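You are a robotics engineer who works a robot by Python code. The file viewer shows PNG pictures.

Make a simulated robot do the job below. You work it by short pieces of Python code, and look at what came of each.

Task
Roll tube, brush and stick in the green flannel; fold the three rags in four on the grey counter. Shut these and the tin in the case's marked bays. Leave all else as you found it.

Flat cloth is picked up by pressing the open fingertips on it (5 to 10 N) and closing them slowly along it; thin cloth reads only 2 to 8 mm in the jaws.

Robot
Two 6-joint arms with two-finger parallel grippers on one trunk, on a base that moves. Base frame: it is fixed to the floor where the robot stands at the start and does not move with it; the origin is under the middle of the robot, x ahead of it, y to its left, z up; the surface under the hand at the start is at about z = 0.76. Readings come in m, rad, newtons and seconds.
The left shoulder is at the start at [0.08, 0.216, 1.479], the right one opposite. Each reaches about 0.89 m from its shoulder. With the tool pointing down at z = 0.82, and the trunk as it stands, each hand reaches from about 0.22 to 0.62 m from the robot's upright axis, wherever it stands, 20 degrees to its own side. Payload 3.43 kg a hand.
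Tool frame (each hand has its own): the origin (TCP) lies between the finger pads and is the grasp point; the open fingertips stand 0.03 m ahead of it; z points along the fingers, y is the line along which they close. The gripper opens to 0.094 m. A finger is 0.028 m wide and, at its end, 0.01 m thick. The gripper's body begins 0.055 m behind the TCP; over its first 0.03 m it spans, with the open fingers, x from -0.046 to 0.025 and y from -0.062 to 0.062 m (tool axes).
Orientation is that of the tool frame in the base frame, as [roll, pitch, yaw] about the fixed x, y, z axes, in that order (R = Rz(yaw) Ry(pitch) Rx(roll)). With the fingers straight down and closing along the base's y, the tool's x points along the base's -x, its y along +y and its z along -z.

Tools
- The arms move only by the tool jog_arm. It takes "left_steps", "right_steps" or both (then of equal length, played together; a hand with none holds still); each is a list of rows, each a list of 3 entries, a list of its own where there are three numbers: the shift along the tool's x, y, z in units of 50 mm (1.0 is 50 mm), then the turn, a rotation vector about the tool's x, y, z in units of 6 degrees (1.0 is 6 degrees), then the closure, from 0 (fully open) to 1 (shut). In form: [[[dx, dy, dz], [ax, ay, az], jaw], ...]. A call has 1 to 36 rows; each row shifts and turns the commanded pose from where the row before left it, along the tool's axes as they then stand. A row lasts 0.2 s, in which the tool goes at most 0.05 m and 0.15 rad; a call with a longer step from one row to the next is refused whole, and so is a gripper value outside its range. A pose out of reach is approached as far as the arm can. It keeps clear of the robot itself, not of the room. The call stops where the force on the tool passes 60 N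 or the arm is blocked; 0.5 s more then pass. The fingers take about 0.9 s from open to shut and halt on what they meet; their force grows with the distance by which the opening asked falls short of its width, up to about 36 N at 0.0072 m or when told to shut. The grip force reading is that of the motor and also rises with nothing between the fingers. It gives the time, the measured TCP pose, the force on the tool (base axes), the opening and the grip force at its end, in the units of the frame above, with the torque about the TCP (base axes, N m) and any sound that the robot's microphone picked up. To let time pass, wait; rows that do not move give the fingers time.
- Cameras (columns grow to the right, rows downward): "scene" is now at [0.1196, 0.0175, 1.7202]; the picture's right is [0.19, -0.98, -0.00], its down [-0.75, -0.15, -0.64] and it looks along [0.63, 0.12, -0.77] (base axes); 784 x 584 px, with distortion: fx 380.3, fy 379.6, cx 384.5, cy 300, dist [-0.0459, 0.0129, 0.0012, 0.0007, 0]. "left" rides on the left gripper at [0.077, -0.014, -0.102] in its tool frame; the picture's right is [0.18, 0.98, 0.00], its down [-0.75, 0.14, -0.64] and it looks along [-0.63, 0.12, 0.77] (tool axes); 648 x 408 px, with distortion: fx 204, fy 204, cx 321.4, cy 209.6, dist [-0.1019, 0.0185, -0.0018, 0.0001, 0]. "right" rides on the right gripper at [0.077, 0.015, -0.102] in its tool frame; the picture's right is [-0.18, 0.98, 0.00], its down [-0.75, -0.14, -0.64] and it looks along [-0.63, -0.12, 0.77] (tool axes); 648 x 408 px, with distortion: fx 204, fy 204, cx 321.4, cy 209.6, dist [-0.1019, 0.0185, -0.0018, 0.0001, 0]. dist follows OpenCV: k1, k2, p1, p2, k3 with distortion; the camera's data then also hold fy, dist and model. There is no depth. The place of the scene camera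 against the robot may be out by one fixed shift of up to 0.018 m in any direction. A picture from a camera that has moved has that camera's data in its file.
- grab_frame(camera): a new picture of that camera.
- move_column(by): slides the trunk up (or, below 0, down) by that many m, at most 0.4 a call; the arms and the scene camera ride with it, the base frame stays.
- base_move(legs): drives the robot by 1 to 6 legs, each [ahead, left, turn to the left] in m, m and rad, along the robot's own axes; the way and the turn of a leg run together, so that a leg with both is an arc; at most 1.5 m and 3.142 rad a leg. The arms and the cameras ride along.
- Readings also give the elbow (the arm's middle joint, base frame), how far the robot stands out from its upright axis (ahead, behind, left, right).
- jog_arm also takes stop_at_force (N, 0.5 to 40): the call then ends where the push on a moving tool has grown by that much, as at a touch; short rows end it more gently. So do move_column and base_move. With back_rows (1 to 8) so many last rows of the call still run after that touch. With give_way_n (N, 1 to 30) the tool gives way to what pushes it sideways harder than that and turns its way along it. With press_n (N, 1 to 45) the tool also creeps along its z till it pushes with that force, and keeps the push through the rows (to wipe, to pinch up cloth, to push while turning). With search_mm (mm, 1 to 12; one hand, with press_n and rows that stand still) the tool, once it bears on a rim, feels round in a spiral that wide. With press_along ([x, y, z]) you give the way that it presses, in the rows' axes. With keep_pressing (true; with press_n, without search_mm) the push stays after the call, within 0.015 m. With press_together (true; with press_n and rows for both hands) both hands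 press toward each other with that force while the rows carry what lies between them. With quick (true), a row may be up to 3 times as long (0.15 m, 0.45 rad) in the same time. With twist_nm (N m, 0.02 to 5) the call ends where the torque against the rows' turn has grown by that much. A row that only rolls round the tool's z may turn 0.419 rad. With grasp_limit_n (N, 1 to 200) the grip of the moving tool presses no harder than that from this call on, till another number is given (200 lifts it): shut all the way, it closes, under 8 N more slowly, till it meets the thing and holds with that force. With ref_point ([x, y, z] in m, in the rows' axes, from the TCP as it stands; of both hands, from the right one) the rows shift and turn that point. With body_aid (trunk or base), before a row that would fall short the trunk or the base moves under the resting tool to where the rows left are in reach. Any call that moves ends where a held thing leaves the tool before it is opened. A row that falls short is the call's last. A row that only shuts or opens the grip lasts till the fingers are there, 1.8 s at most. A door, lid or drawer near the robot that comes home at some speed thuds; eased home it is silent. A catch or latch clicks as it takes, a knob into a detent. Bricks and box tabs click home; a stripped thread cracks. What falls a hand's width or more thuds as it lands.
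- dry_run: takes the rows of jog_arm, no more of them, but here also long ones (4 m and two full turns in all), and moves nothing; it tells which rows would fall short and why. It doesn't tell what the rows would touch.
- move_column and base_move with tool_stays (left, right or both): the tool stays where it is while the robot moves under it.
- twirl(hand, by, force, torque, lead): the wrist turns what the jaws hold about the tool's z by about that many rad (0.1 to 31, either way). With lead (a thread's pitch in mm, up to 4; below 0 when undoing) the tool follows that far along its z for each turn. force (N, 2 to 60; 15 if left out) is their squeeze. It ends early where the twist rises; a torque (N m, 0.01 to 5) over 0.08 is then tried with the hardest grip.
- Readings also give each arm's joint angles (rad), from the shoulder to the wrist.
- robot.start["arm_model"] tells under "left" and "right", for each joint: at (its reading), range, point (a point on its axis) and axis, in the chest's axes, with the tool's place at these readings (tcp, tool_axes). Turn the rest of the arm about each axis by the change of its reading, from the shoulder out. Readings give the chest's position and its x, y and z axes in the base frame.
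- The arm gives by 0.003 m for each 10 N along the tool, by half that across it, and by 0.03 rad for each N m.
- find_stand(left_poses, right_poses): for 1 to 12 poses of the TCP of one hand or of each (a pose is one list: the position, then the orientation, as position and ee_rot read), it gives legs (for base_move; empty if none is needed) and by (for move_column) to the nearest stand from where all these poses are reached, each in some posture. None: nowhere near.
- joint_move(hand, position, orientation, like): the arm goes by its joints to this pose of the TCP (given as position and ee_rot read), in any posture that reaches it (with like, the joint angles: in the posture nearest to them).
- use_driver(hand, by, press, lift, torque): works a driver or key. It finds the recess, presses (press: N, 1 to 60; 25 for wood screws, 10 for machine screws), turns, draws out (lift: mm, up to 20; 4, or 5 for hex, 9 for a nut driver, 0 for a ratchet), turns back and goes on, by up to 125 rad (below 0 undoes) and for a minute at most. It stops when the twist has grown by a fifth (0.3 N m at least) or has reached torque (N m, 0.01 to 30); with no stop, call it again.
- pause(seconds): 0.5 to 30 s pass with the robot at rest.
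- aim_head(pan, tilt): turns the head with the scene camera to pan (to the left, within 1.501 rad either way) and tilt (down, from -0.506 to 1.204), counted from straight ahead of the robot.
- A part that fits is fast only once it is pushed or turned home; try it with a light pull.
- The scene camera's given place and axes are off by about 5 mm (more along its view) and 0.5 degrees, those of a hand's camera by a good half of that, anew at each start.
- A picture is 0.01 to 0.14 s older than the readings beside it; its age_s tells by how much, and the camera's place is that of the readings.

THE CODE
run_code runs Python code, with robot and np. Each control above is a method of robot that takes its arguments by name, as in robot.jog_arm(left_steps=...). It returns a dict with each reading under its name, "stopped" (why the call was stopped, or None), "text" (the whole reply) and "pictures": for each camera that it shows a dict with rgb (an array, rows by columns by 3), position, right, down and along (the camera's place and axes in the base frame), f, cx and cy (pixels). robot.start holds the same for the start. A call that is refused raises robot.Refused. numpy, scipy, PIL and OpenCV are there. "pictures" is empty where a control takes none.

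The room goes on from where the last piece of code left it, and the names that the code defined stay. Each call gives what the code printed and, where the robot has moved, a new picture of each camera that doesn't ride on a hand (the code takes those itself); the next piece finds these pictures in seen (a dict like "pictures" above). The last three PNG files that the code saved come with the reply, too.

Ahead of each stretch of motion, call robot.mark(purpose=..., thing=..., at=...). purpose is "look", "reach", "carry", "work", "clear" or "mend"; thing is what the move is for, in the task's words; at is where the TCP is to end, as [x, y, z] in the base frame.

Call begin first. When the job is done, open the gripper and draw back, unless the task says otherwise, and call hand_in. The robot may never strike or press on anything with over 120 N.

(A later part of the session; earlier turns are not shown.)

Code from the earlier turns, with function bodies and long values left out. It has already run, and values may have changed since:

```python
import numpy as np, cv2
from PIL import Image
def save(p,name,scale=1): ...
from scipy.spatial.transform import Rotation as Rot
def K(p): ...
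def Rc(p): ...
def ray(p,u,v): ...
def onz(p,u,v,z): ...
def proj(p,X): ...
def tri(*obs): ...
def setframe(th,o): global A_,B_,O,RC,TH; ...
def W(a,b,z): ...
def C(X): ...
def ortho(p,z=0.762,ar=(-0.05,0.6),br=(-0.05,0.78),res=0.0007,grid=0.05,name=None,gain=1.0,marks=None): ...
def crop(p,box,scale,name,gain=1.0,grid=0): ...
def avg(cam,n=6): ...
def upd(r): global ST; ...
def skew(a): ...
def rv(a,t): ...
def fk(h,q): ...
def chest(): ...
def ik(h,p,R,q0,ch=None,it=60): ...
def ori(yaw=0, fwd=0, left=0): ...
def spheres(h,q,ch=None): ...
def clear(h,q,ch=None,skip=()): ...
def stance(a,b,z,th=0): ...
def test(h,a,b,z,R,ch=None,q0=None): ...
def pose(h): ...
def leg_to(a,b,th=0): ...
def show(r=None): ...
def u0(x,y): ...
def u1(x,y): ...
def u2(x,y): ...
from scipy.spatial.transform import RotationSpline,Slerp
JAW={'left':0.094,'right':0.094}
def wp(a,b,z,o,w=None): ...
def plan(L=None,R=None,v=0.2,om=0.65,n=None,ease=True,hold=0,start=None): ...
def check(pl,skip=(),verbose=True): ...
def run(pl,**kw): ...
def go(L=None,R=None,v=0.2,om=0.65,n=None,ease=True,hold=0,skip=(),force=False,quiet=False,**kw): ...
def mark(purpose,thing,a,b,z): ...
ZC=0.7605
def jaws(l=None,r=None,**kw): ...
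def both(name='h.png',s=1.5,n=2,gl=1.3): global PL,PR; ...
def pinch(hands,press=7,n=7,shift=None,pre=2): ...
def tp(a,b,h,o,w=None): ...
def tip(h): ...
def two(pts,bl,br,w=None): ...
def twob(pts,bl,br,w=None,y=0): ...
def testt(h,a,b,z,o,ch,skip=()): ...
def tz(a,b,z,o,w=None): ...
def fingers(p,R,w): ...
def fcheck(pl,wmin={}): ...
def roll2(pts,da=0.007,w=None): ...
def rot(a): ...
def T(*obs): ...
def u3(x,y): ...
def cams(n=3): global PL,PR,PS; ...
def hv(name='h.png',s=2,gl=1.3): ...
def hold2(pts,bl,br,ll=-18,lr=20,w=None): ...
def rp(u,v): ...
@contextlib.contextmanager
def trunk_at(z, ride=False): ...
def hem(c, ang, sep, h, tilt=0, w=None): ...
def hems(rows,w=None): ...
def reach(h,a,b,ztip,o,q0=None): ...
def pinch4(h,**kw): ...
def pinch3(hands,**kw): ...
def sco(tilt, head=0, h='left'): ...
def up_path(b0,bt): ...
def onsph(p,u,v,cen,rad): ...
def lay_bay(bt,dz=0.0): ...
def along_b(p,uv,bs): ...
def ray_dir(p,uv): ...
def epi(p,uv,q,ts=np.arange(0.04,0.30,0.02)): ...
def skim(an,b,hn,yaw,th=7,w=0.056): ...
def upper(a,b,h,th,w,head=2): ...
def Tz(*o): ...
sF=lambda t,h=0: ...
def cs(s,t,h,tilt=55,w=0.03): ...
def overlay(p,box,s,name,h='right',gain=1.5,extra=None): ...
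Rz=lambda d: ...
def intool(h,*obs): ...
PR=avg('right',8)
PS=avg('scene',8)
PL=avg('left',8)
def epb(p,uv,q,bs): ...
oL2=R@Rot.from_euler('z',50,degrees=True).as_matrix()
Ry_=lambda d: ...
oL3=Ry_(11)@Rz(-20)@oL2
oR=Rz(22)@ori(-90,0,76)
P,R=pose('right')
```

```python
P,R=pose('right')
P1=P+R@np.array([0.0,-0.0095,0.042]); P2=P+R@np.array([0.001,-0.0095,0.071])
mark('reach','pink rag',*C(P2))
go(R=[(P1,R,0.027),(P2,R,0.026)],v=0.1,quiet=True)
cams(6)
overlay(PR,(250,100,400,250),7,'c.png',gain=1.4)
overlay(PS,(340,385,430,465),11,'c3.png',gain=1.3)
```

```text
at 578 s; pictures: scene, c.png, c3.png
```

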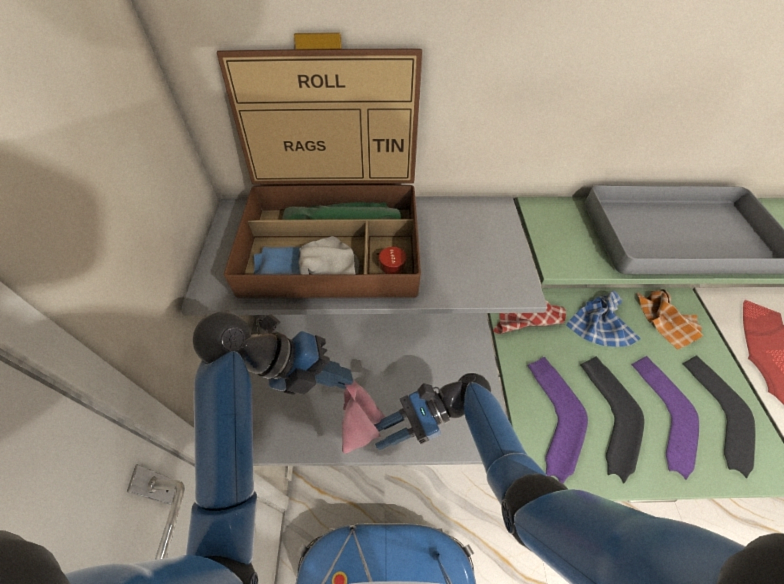

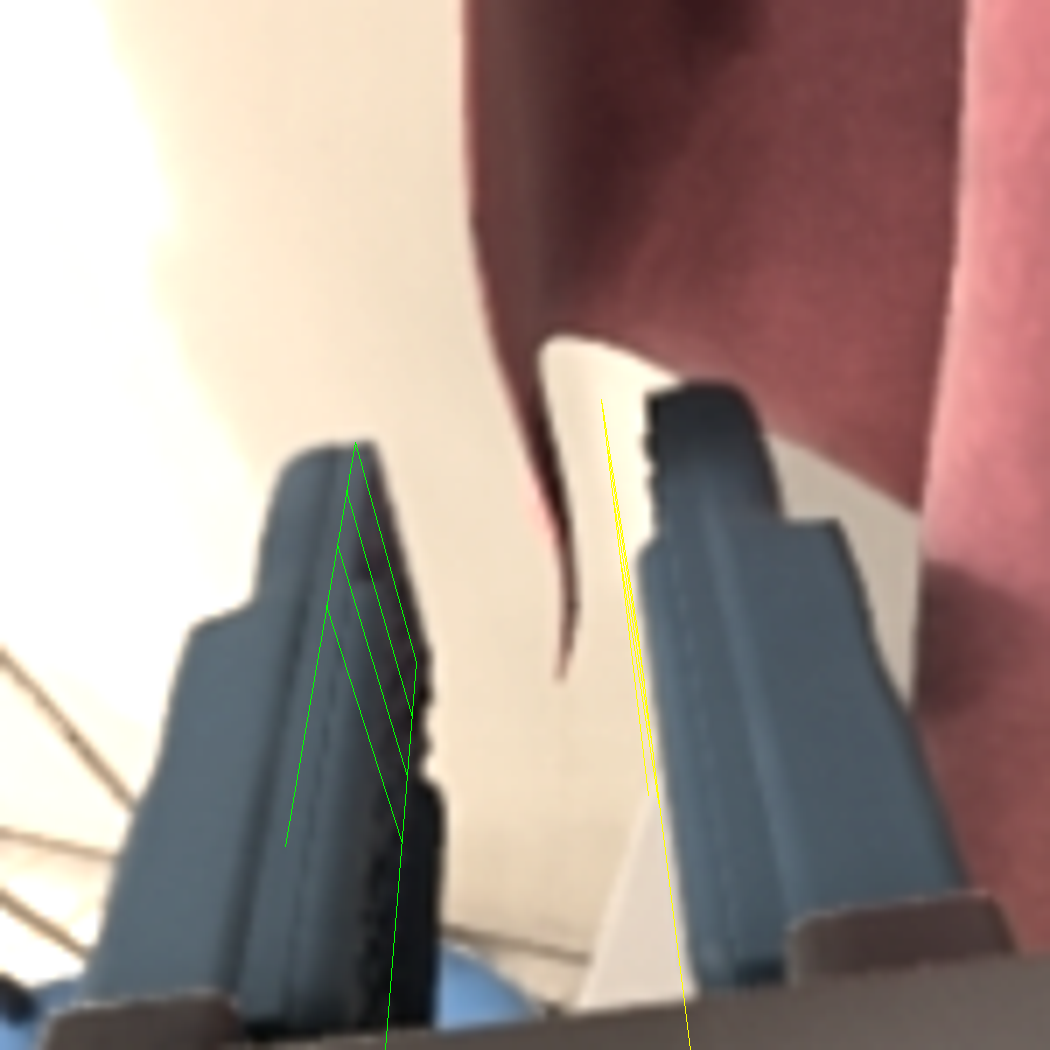

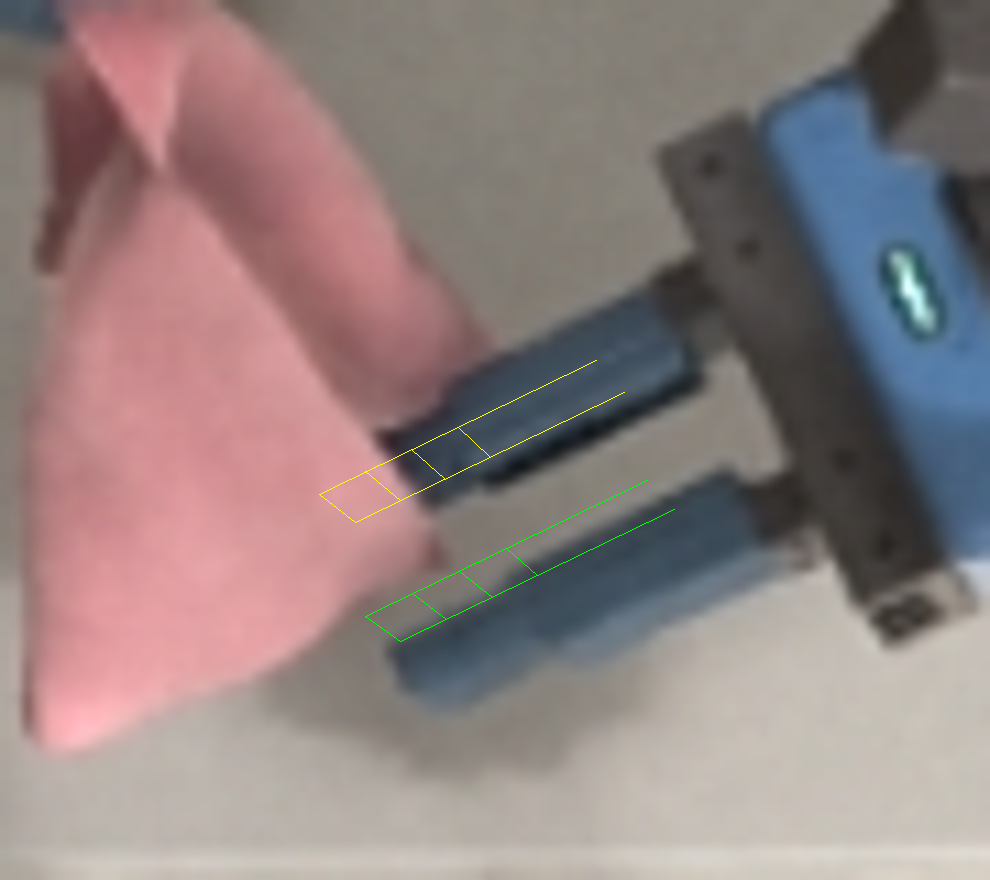

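```python
print(intool('right',(PR,327,197),(PS,379.5,435.5)))
z0=[0,0,0]
rows=[[[0,0.001/0.05,0.002/0.05],z0,1-0.018/0.094],[z0,z0,1-0.010/0.094],[z0,z0,1.0]]
upd(robot.jog_arm(right_steps=rows)); JAW['right']=0.0; show()
cams(4)
overlay(PR,(250,100,400,250),7,'c.png',gain=1.4)
crop(PS,(340,385,430,465),11,'c3.png',gain=1.3)
print(tip('left'),tip('right'),np.linalg.norm(tip('left')-tip('right')))
```

```text
(array([-0.0115,  0.    ,  0.0173]), array([0.028, 0.329, 0.134]), [0.0025, 0.0025])
t=578.7 stopped=None
 left C=[0.0683 0.4052 1.1276] w=0.0019 gf=2.7 F=[1.4 0.2 1.2]
 right C=[0.0344 0.3184 0.9089] w=0.0018 gf=36.2 F=[-5.6 -0.8  0.1]
 chest [-0.327  0.316  1.503]
 right joints allow a turn about the tool's z of: [1.92, -3.84]
[0.0704 0.3849 0.3451] [0.0234 0.3454 0.1412] 0.21294238657439718
at 579 s; pictures: scene, c.png, c3.png
```

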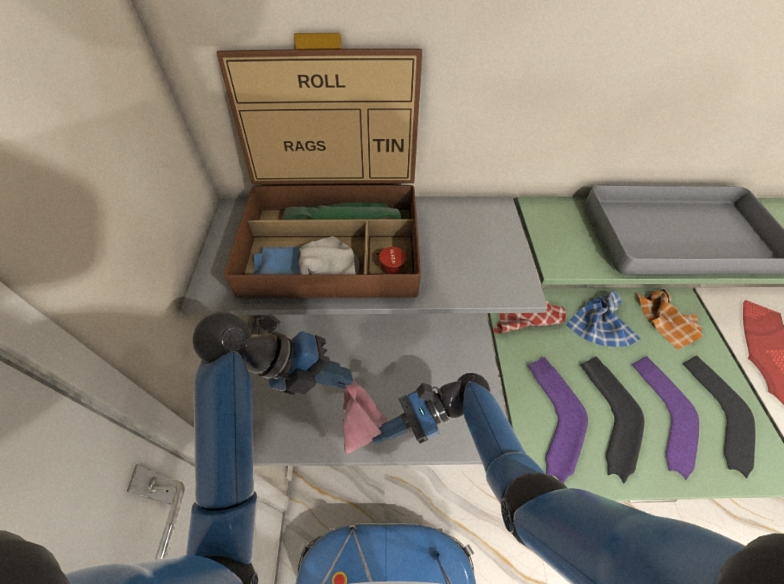

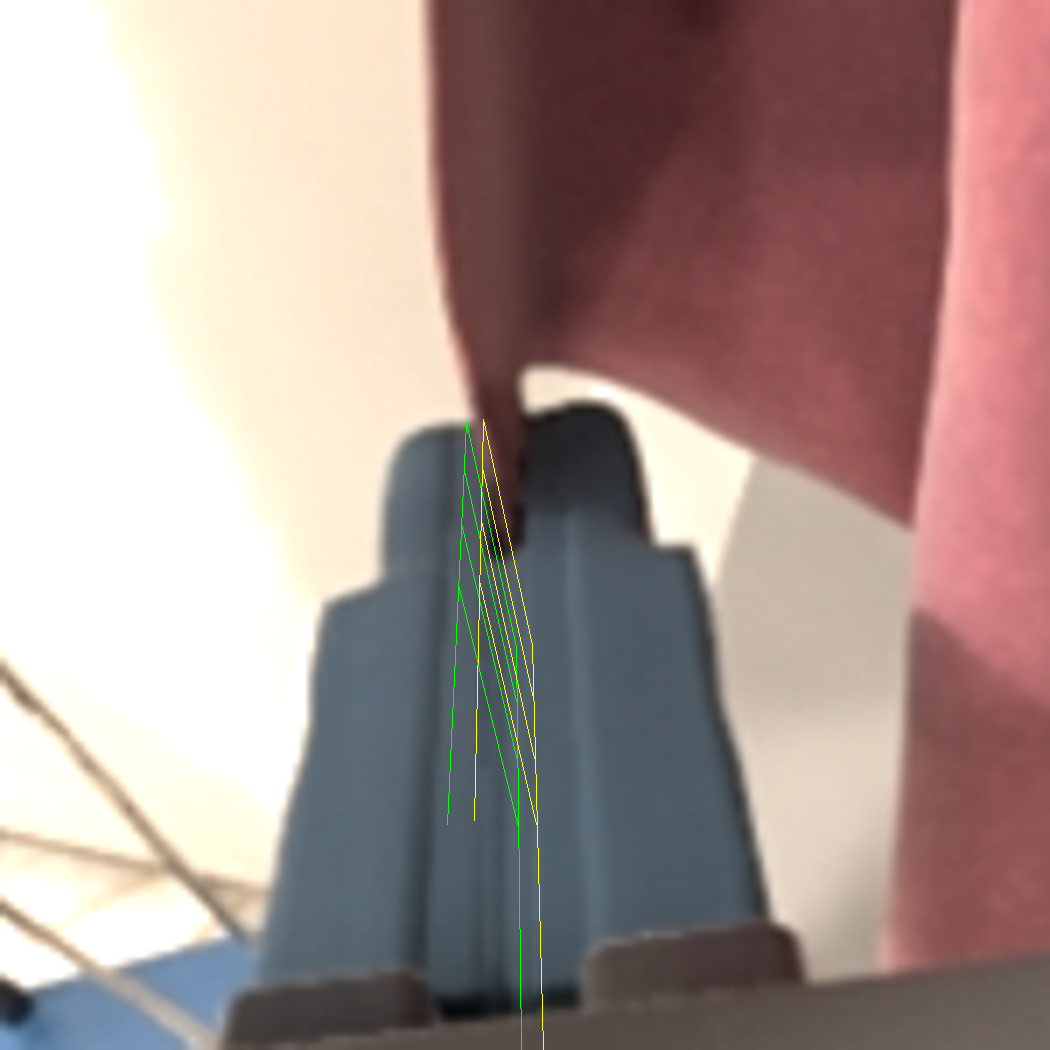

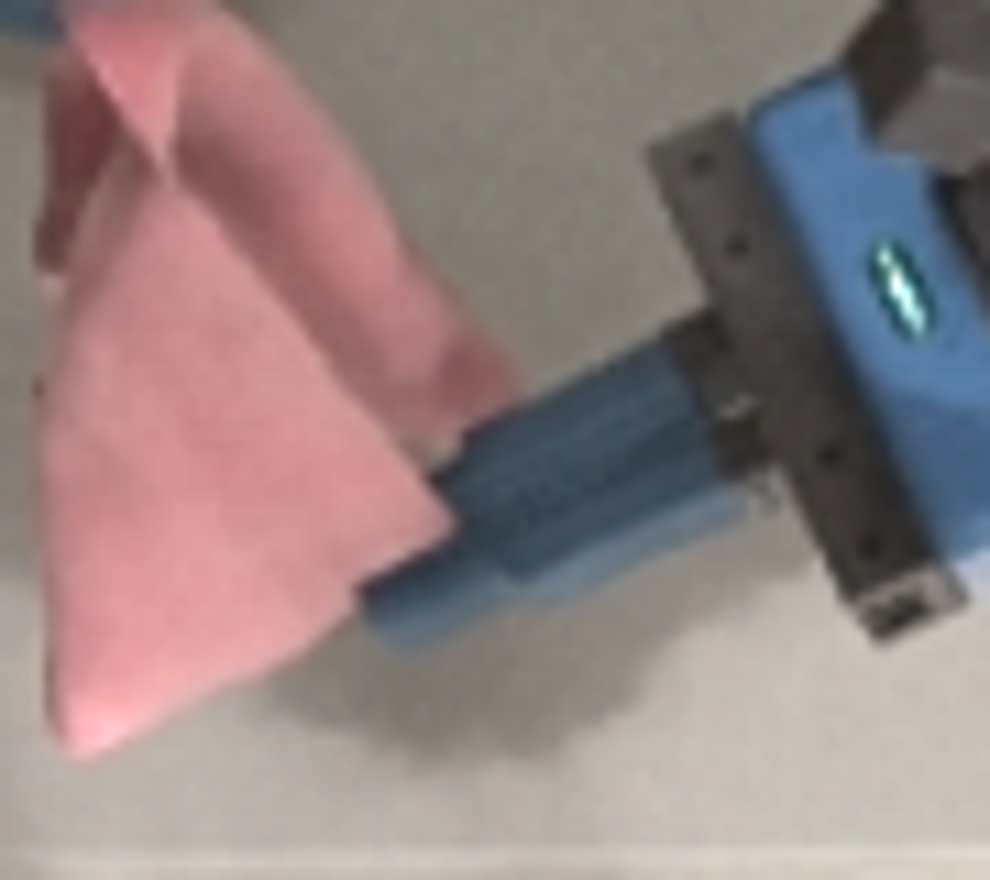

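```python
eL=np.array([-0.014,0,0.027]); eR=np.array([0.014,0,0.010])
def ex(h):
    P,R=pose(h); return C(P+R@(eL if h=='left' else eR))-[0,0,ZC]
def byex(h,E,R,w=None):
    return (W(E[0],E[1],ZC+E[2])-R@(eL if h=='left' else eR),R,w)
print(ex('left'),ex('right'),np.linalg.norm(ex('left')-ex('right')))
def wpair(EL,th,az,d,oL_,oR_):
    t=np.radians(th); u=np.array([-np.sin(t)*np.sin(np.radians(az)),-np.sin(t)*np.cos(np.radians(az)),-np.cos(t)])
    return byex('left',np.array(EL),oL_),byex('right',np.array(EL)+d*u,oR_)
Rs=Slerp([0,1],Rot.from_matrix([pose('left')[1],ori(-90,12,-34)]))
X=[wpair((0.060,0.383,0.345),32,22,0.186,Rs(0.3).as_matrix(),Rz(14)@ori(-90,3,60)),
   wpair((0.060,0.385,0.325),55,9,0.185,Rs(0.65).as_matrix(),Rz(6)@ori(-90,7,36)),
   wpair((0.058,0.386,0.295),77,2,0.185,Rs(0.92).as_matrix(),ori(-90,10,15)),
   wpair((0.055,0.386,0.272),90,0,0.186,ori(-90,12,-34),ori(-90,12,4))]
pl=plan([x[0] for x in X],[x[1] for x in X],v=0.14,om=0.55,hold=1); ok=check(pl)
print([round(float(np.linalg.norm(pl['left']['P'][i]+pl['left']['R'][i]@eL-pl['right']['P'][i]-pl['right']['R'][i]@eR)),4) for i in range(len(pl['left']['P']))])
```

```text
[0.05693996 0.3831093  0.34953257] [0.02946355 0.33051651 0.15961132] 0.19897496377646404
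left rows 15 ikerr 0.0001@1 clear (0.061, 'cam-shelf', 0) dq 0.10 qend [-0.03 -0.26  2.17  0.57 -1.63 -1.36]
right rows 15 ikerr 0.0001@2 clear (0.095, 'body-shelf', 12) dq 0.21 qend [-0.26 -0.2   2.21  0.01 -1.79  1.85]
arm-arm (0.131, 'body', 'cam', 14)
[0.199, 0.1965, 0.1922, 0.1884, 0.1855, 0.1843, 0.1843, 0.185, 0.1849, 0.1846, 0.1848, 0.1851, 0.1849, 0.1855, 0.186]
at 579 s; pictures: none, as the robot has not moved
```

```python
X=[wpair((0.060,0.385,0.345),32,22,0.194,Rs(0.3).as_matrix(),Rz(14)@ori(-90,3,60)),
   wpair((0.060,0.389,0.325),55,9,0.194,Rs(0.65).as_matrix(),Rz(6)@ori(-90,7,36)),
   wpair((0.058,0.392,0.295),77,2,0.195,Rs(0.92).as_matrix(),ori(-90,10,15)),
   wpair((0.055,0.393,0.272),90,0,0.197,ori(-90,12,-34),ori(-90,12,4))]
mark('work','pink rag',0.05,0.41,ZC+0.285)
go([x[0] for x in X],[x[1] for x in X],v=0.14,om=0.55,hold=2)
cams(5)
hv('h.png',2)
crop(PS,(280,330,520,500),5,'c3.png',gain=1.3,grid=20)
Image.fromarray(PR['rgb']).resize((1296,816),Image.BICUBIC).save('c.png')
```

```text
left rows 16 ikerr 0.0001@1 clear (0.061, 'cam-shelf', 0) dq 0.10 qend [-0.01 -0.26  2.17  0.58 -1.64 -1.38]
right rows 16 ikerr 0.0001@2 clear (0.095, 'body-shelf', 13) dq 0.20 qend [-0.25 -0.2   2.21  0.01 -1.79  1.83]
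arm-arm (0.142, 'body', 'cam', 14)
t=582.2 stopped=None
 left C=[0.049  0.4189 1.0463] w=0.0019 gf=3.0 F=[1.1 0.9 2.9]
 right C=[0.0522 0.1821 1.0416] w=0.0018 gf=36.1 F=[-1.2 -0.3 -3.4]
 chest [-0.328  0.316  1.503]
 left joints allow a turn about the tool's z of: [1.571, -4.363]
 right joints allow a turn about the tool's z of: [1.047, -4.712]
at 583 s; pictures: scene, h.png, c3.png, c.png
```

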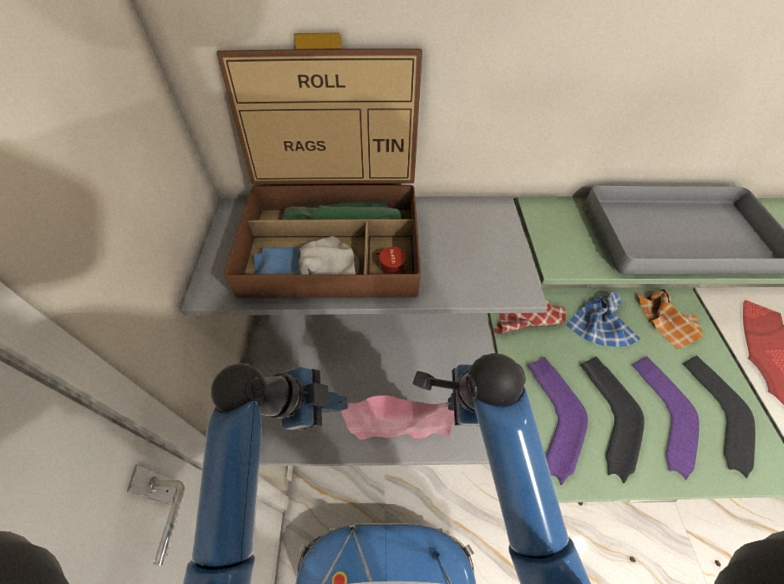

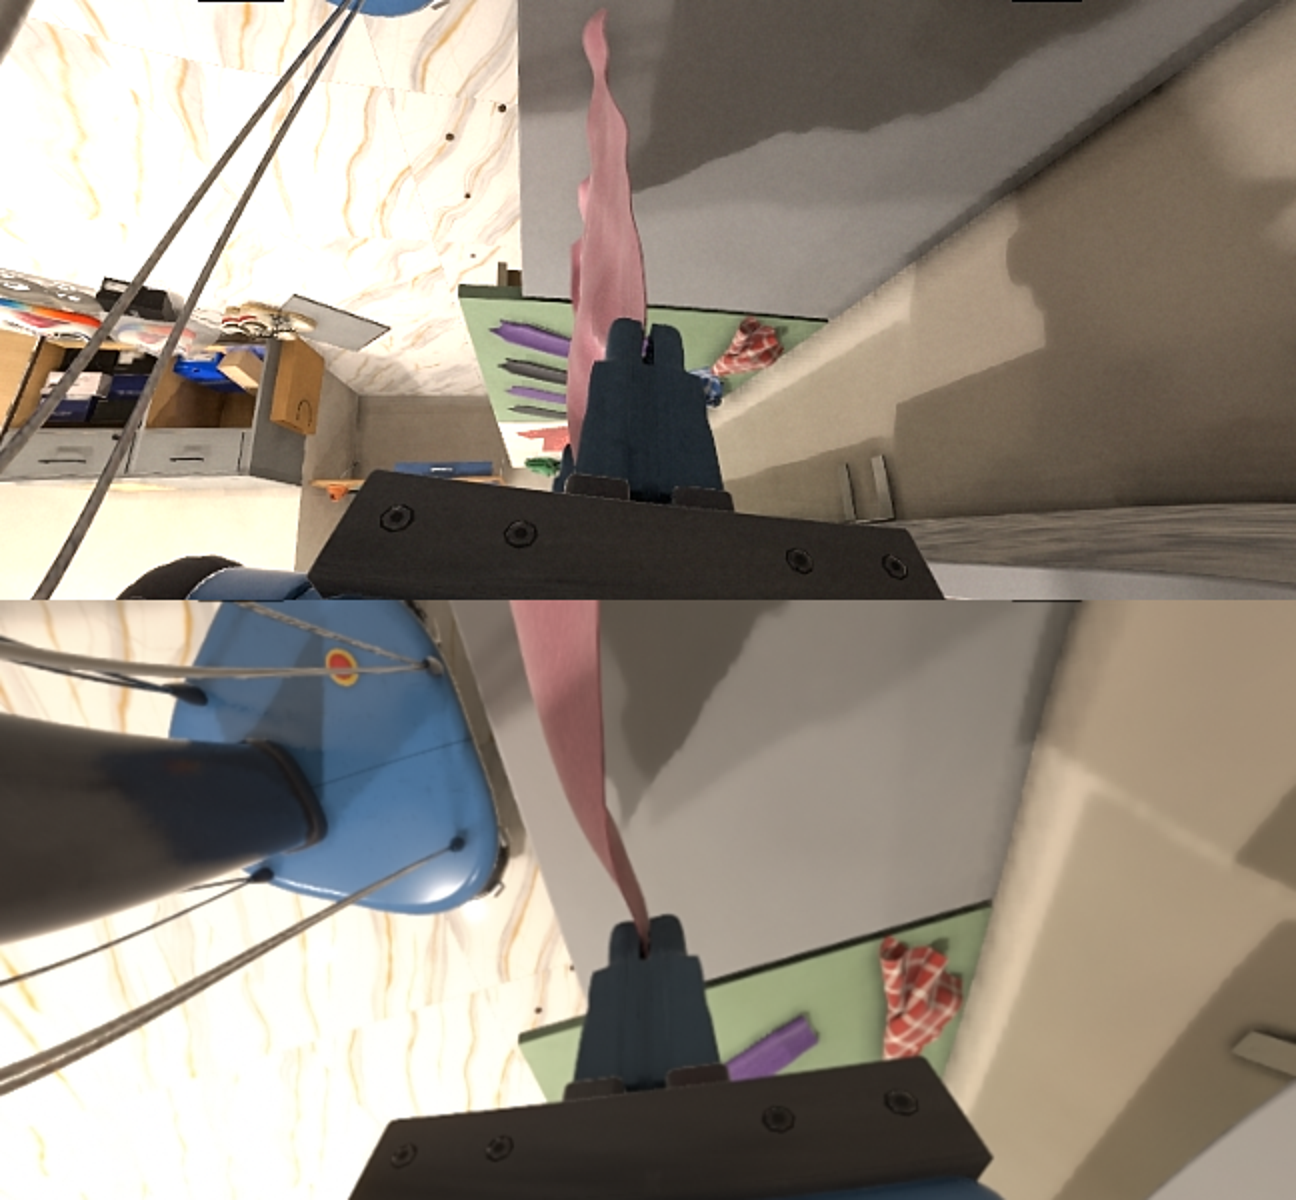

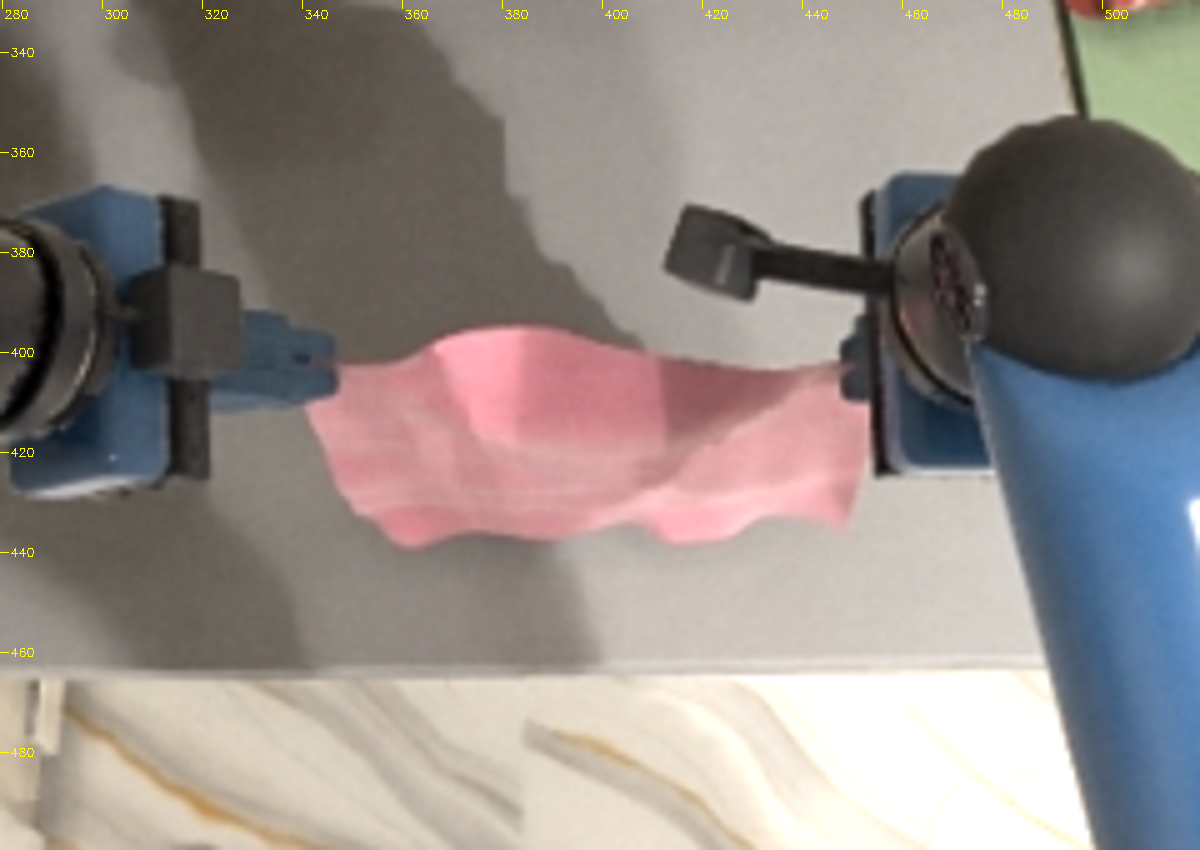

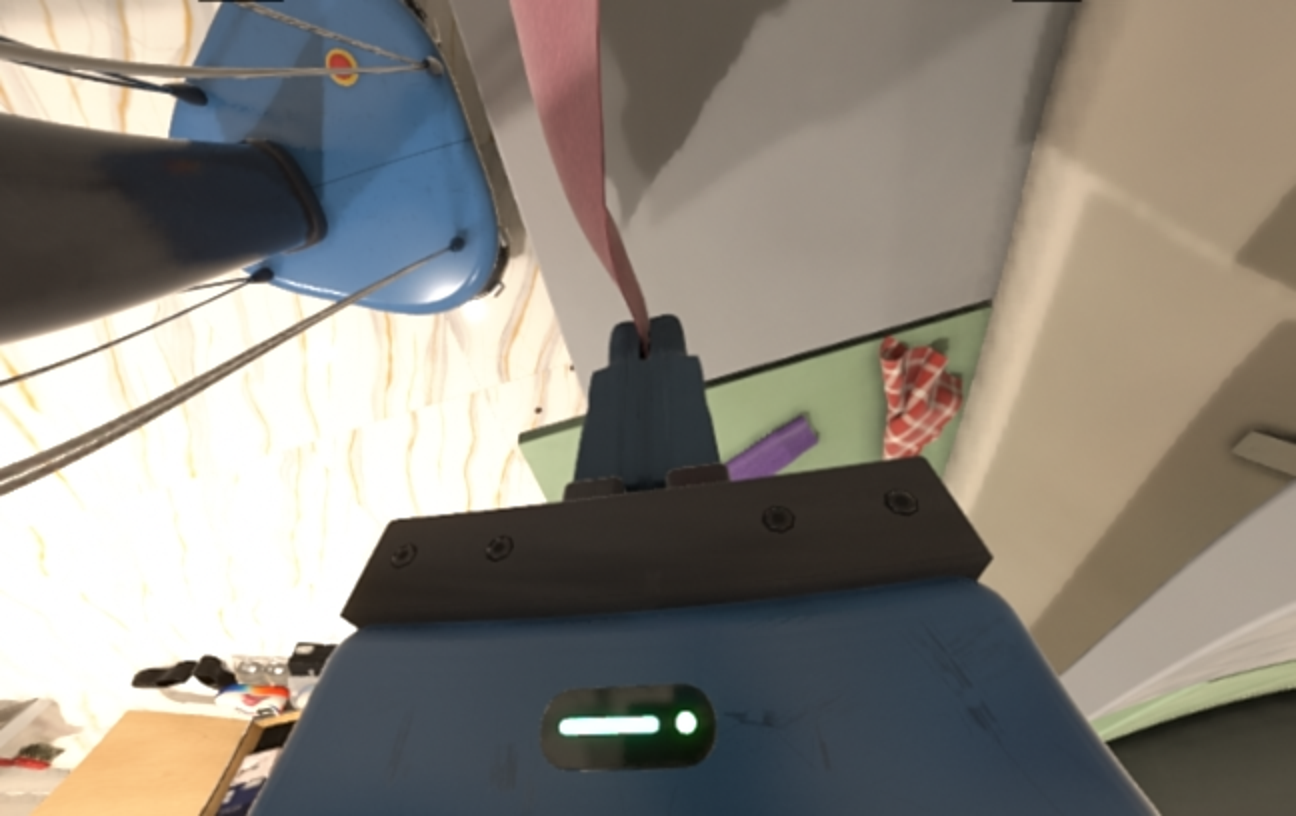

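```python
def hp(a,H,tilt,d=0.203,bc=0.295,ang=0,lean=-34,w=None):
    t=np.radians(ang); u=np.array([-np.sin(t),np.cos(t),0]); c=np.array([a,bc,H])
    return byex('left',c+u*d/2,Rz(ang)@ori(-90,tilt,lean),w),byex('right',c-u*d/2,Rz(ang)@ori(-90,tilt,4),w)
X=[hp(0.02,0.267,6),hp(-0.012,0.238,0),hp(0.008,0.199,0),hp(0.062,0.153,0),hp(0.118,0.108,2),hp(0.153,0.084,4)]
pl=plan([x[0] for x in X],[x[1] for x in X],v=0.12,hold=1); ok=check(pl)
if ok:
    mark('work','pink rag',0.15,0.42,ZC+0.10)
    run(pl); show()
    cams(5)
    hv('h.png',2)
    ortho(PS,z=ZC+0.002,ar=(-0.05,0.3),br=(0.1,0.5),res=0.0004,grid=0.02,name='o.png',gain=1.3)
```

```text
left rows 15 ikerr 0.0000@12 clear (0.053, 'fore-shelf', 13) dq 0.12 qend [ 0.01  0.15  1.15  0.62 -1.28 -1.74]
right rows 15 ikerr 0.0000@12 clear (0.031, 'fore-shelf', 14) dq 0.11 qend [-0.16  0.13  1.27  0.06 -1.32  1.72]
arm-arm (0.14, 'body', 'cam', 0)
t=586.3 stopped=None
 left C=[0.1515 0.4236 0.8592] w=0.0019 gf=2.6 F=[0.2 1.3 2.2]
 right C=[0.1514 0.1788 0.8533] w=0.0018 gf=36.4 F=[-1.4 -0.1 -1.6]
 chest [-0.328  0.316  1.503]
 left joints allow a turn about the tool's z of: [1.222, -4.712]
 right joints allow a turn about the tool's z of: [1.222, -4.712]
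at 587 s; pictures: scene, h.png, o.png
```

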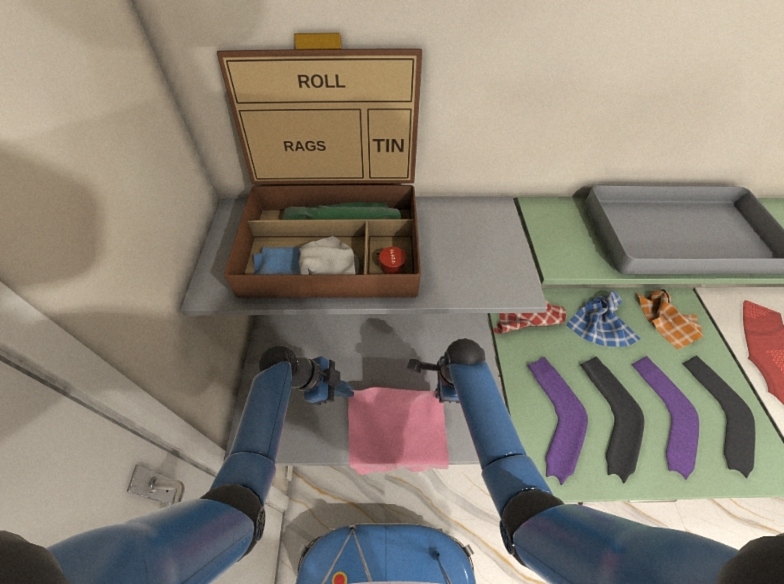

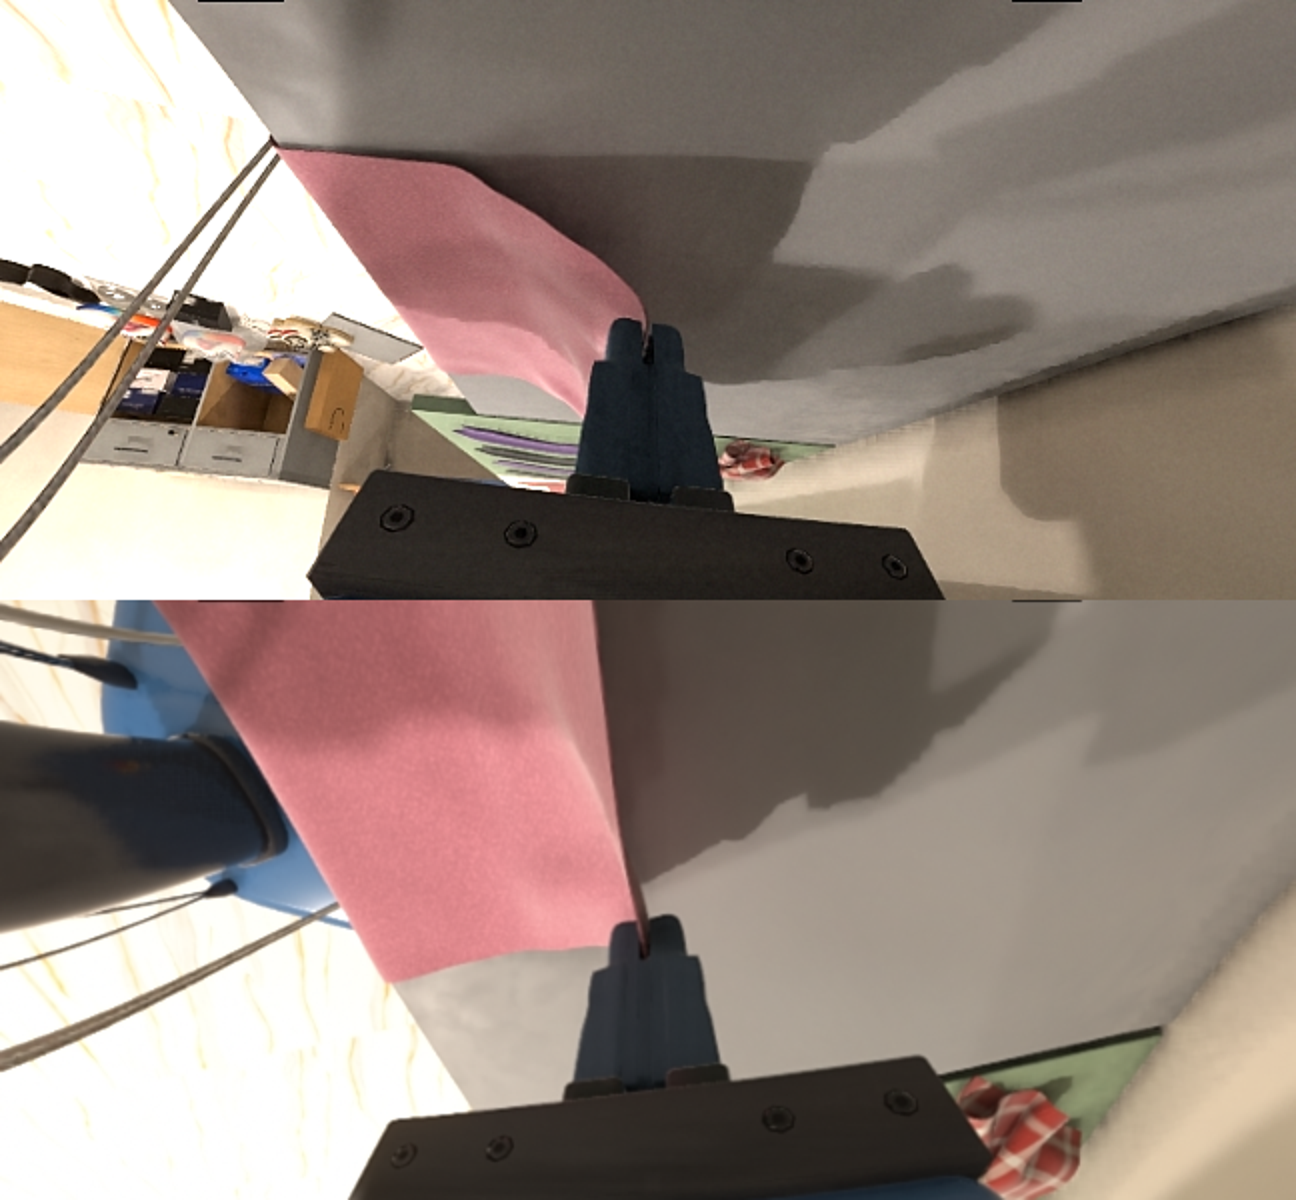

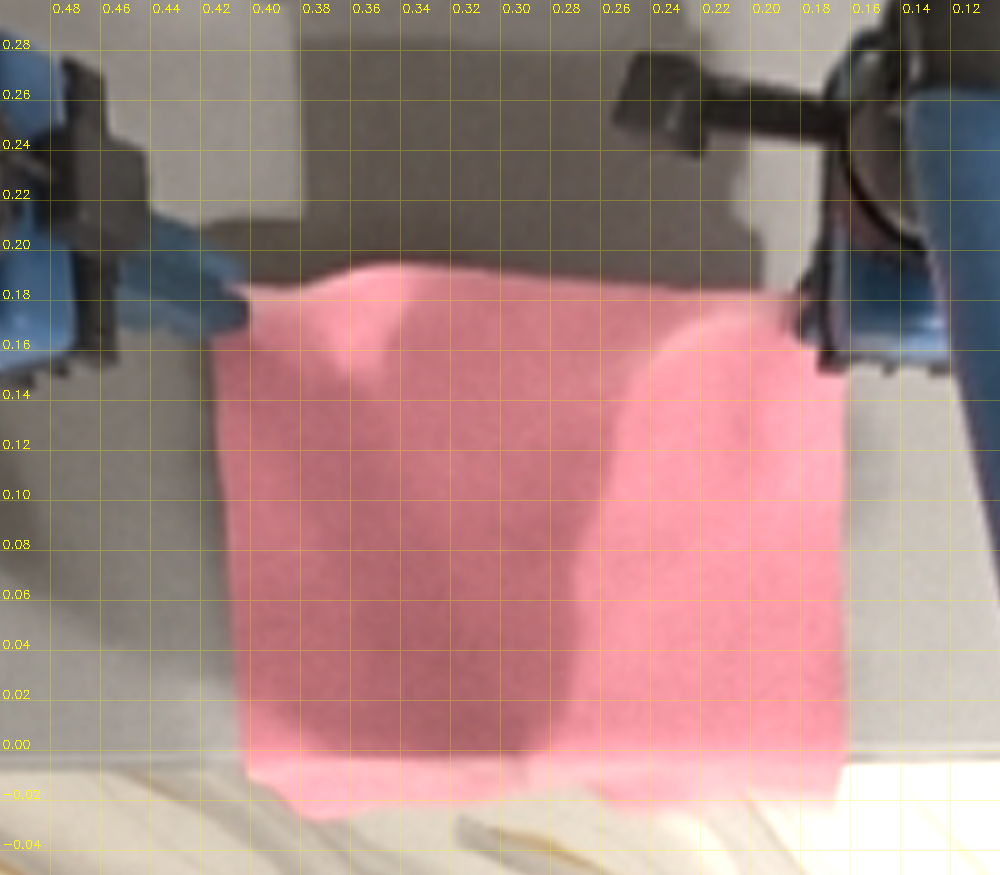

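```python
X=[hp(0.19,0.085,12,d=0.205),hp(0.222,0.083,20,d=0.205)]
pl=plan([x[0] for x in X],[x[1] for x in X],v=0.09,hold=1); ok=check(pl)
if ok:
    mark('work','pink rag',0.21,0.42,ZC+0.10)
    run(pl); show()
    cams(5)
    hv('h.png',2)
    ortho(PS,z=ZC+0.002,ar=(-0.05,0.3),br=(0.1,0.5),res=0.0004,grid=0.02,name='o.png',gain=1.3)
```

```text
left rows 6 ikerr 0.0000@3 clear (0.052, 'fore-shelf', 1) dq 0.09 qend [-0.01  0.18  1.06  0.7  -0.96 -1.79]
right rows 6 ikerr 0.0000@3 clear (0.028, 'fore-shelf', 2) dq 0.09 qend [-0.16  0.18  1.16  0.01 -0.98  1.74]
arm-arm (0.147, 'body', 'cam', 5)
t=588.3 stopped=None
 left C=[0.2136 0.424  0.8567] w=0.0019 gf=2.8 F=[0.  1.1 1.7]
 right C=[0.2196 0.1778 0.8518] w=0.0018 gf=36.7 F=[-2.   0.6 -1.6]
 chest [-0.327  0.317  1.503]
 left joints allow a turn about the tool's z of: [1.222, -4.712]
 right joints allow a turn about the tool's z of: [1.222, -4.712]
at 588 s; pictures: scene, h.png, o.png
```

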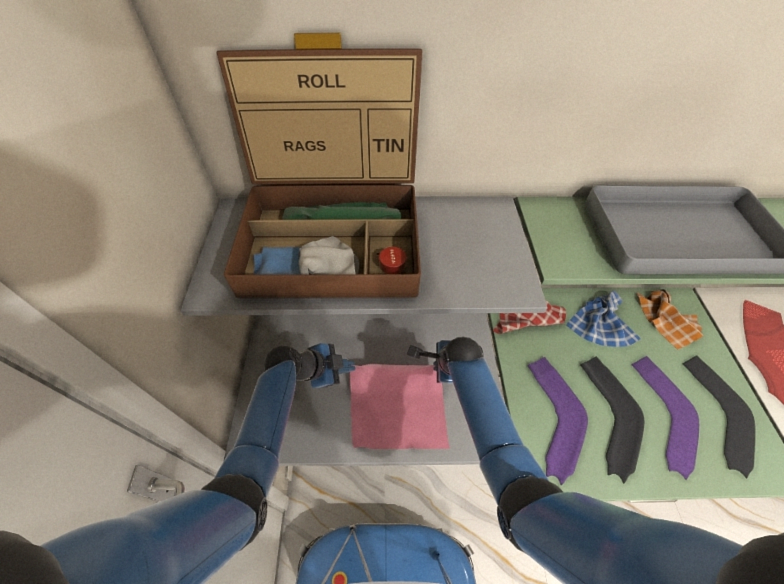

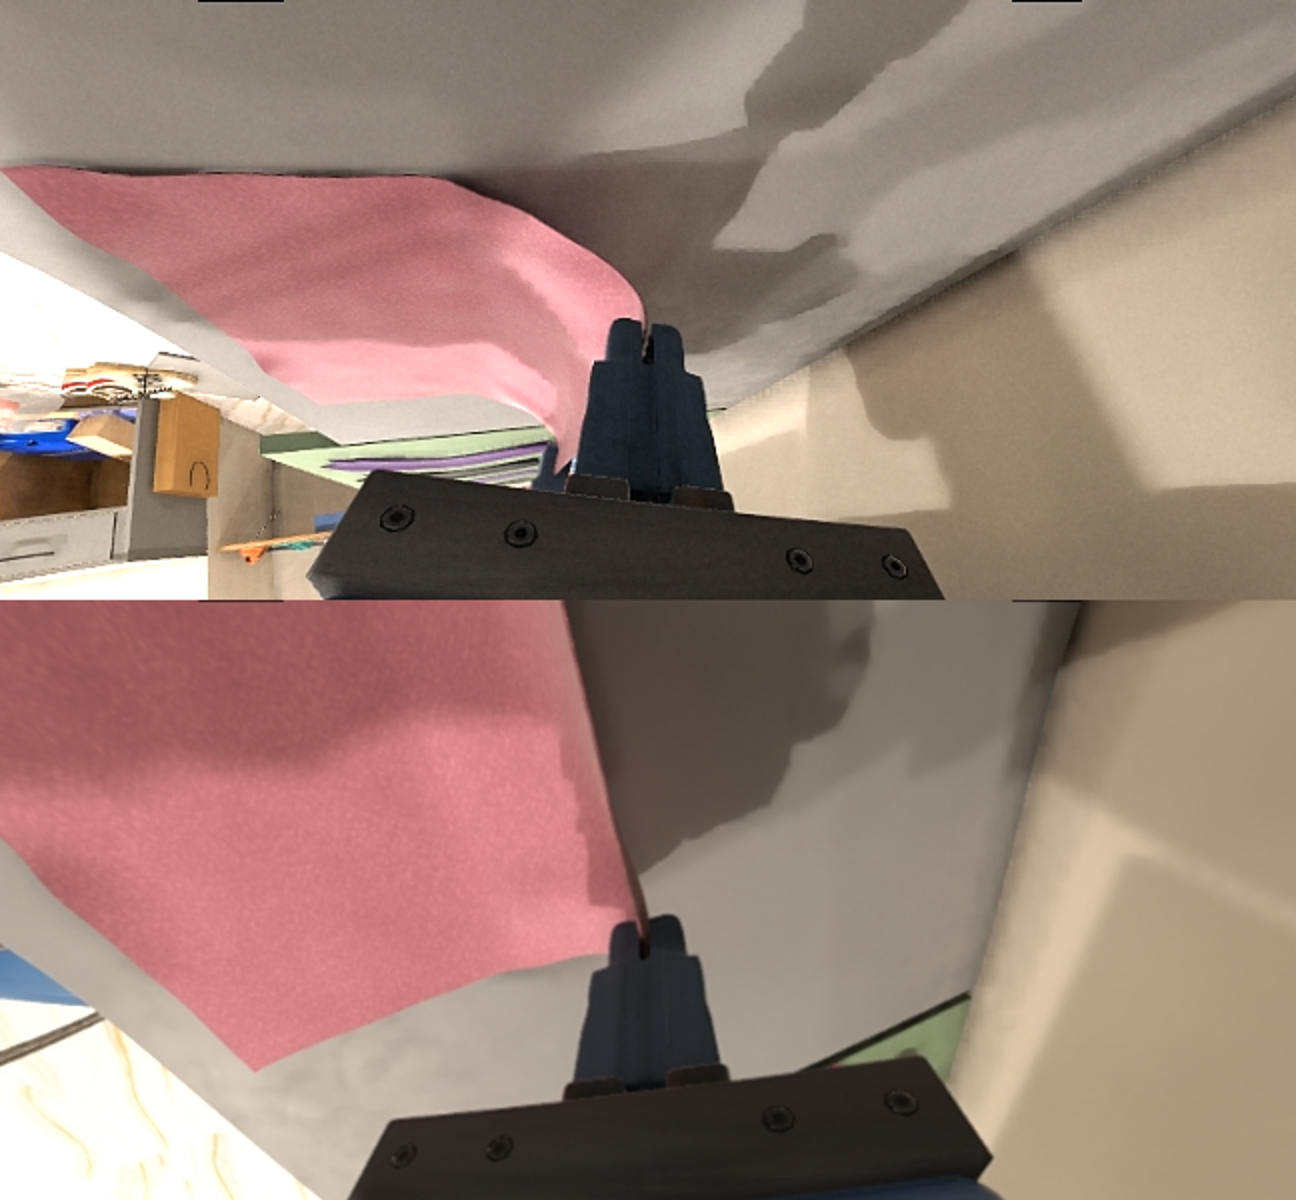

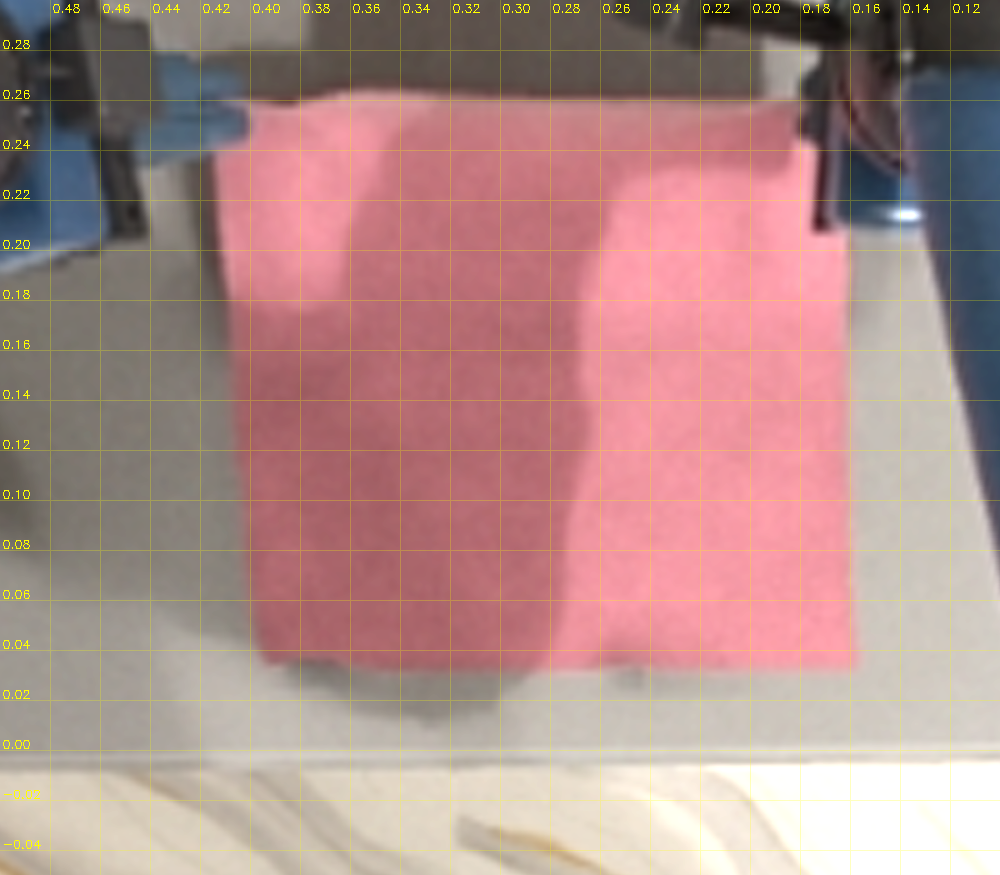

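```python
print('lower corners',C(onz(PR,128.5,235,ZC+0.002)).round(3),C(onz(PL,1,84,ZC+0.002)).round(3))
X=[hp(0.18,0.096,21,d=0.205,bc=0.292),hp(0.13,0.094,24,d=0.205,bc=0.286),hp(0.088,0.072,28,d=0.205,bc=0.281),hp(0.058,0.042,30,d=0.205,bc=0.278)]
pl=plan([x[0] for x in X],[x[1] for x in X],v=0.10,hold=1); ok=check(pl)
if ok:
    mark('work','pink rag',0.05,0.405,ZC+0.055)
    run(pl); show()
    cams(5)
    hv('h.png',2)
    ortho(PS,z=ZC+0.004,ar=(-0.05,0.3),br=(0.1,0.5),res=0.0004,grid=0.02,name='o.png',gain=1.3)
```

```text
lower corners [0.043 0.162 0.762] [0.036 0.397 0.762]
left rows 12 ikerr 0.0000@10 clear (0.059, 'fore-shelf', 0) dq 0.11 qend [-0.15 -0.29  1.37  0.84 -0.58 -1.87]
right rows 12 ikerr 0.0000@8 clear (0.033, 'fore-shelf', 0) dq 0.10 qend [-0.23 -0.31  1.47 -0.1  -0.64  1.89]
arm-arm (0.14, 'body', 'cam', 11)
t=590.9 stopped=None
 left C=[0.0437 0.4049 0.8137] w=0.0019 gf=2.7 F=[1.2 1.8 4.1]
 right C=[0.0518 0.1614 0.8105] w=0.0018 gf=35.8 F=[-1.4  1.  -3.4]
 chest [-0.328  0.316  1.503]
 left joints allow a turn about the tool's z of: [1.047, -4.887]
 right joints allow a turn about the tool's z of: [1.047, -4.887]
at 591 s; pictures: scene, h.png, o.png
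```

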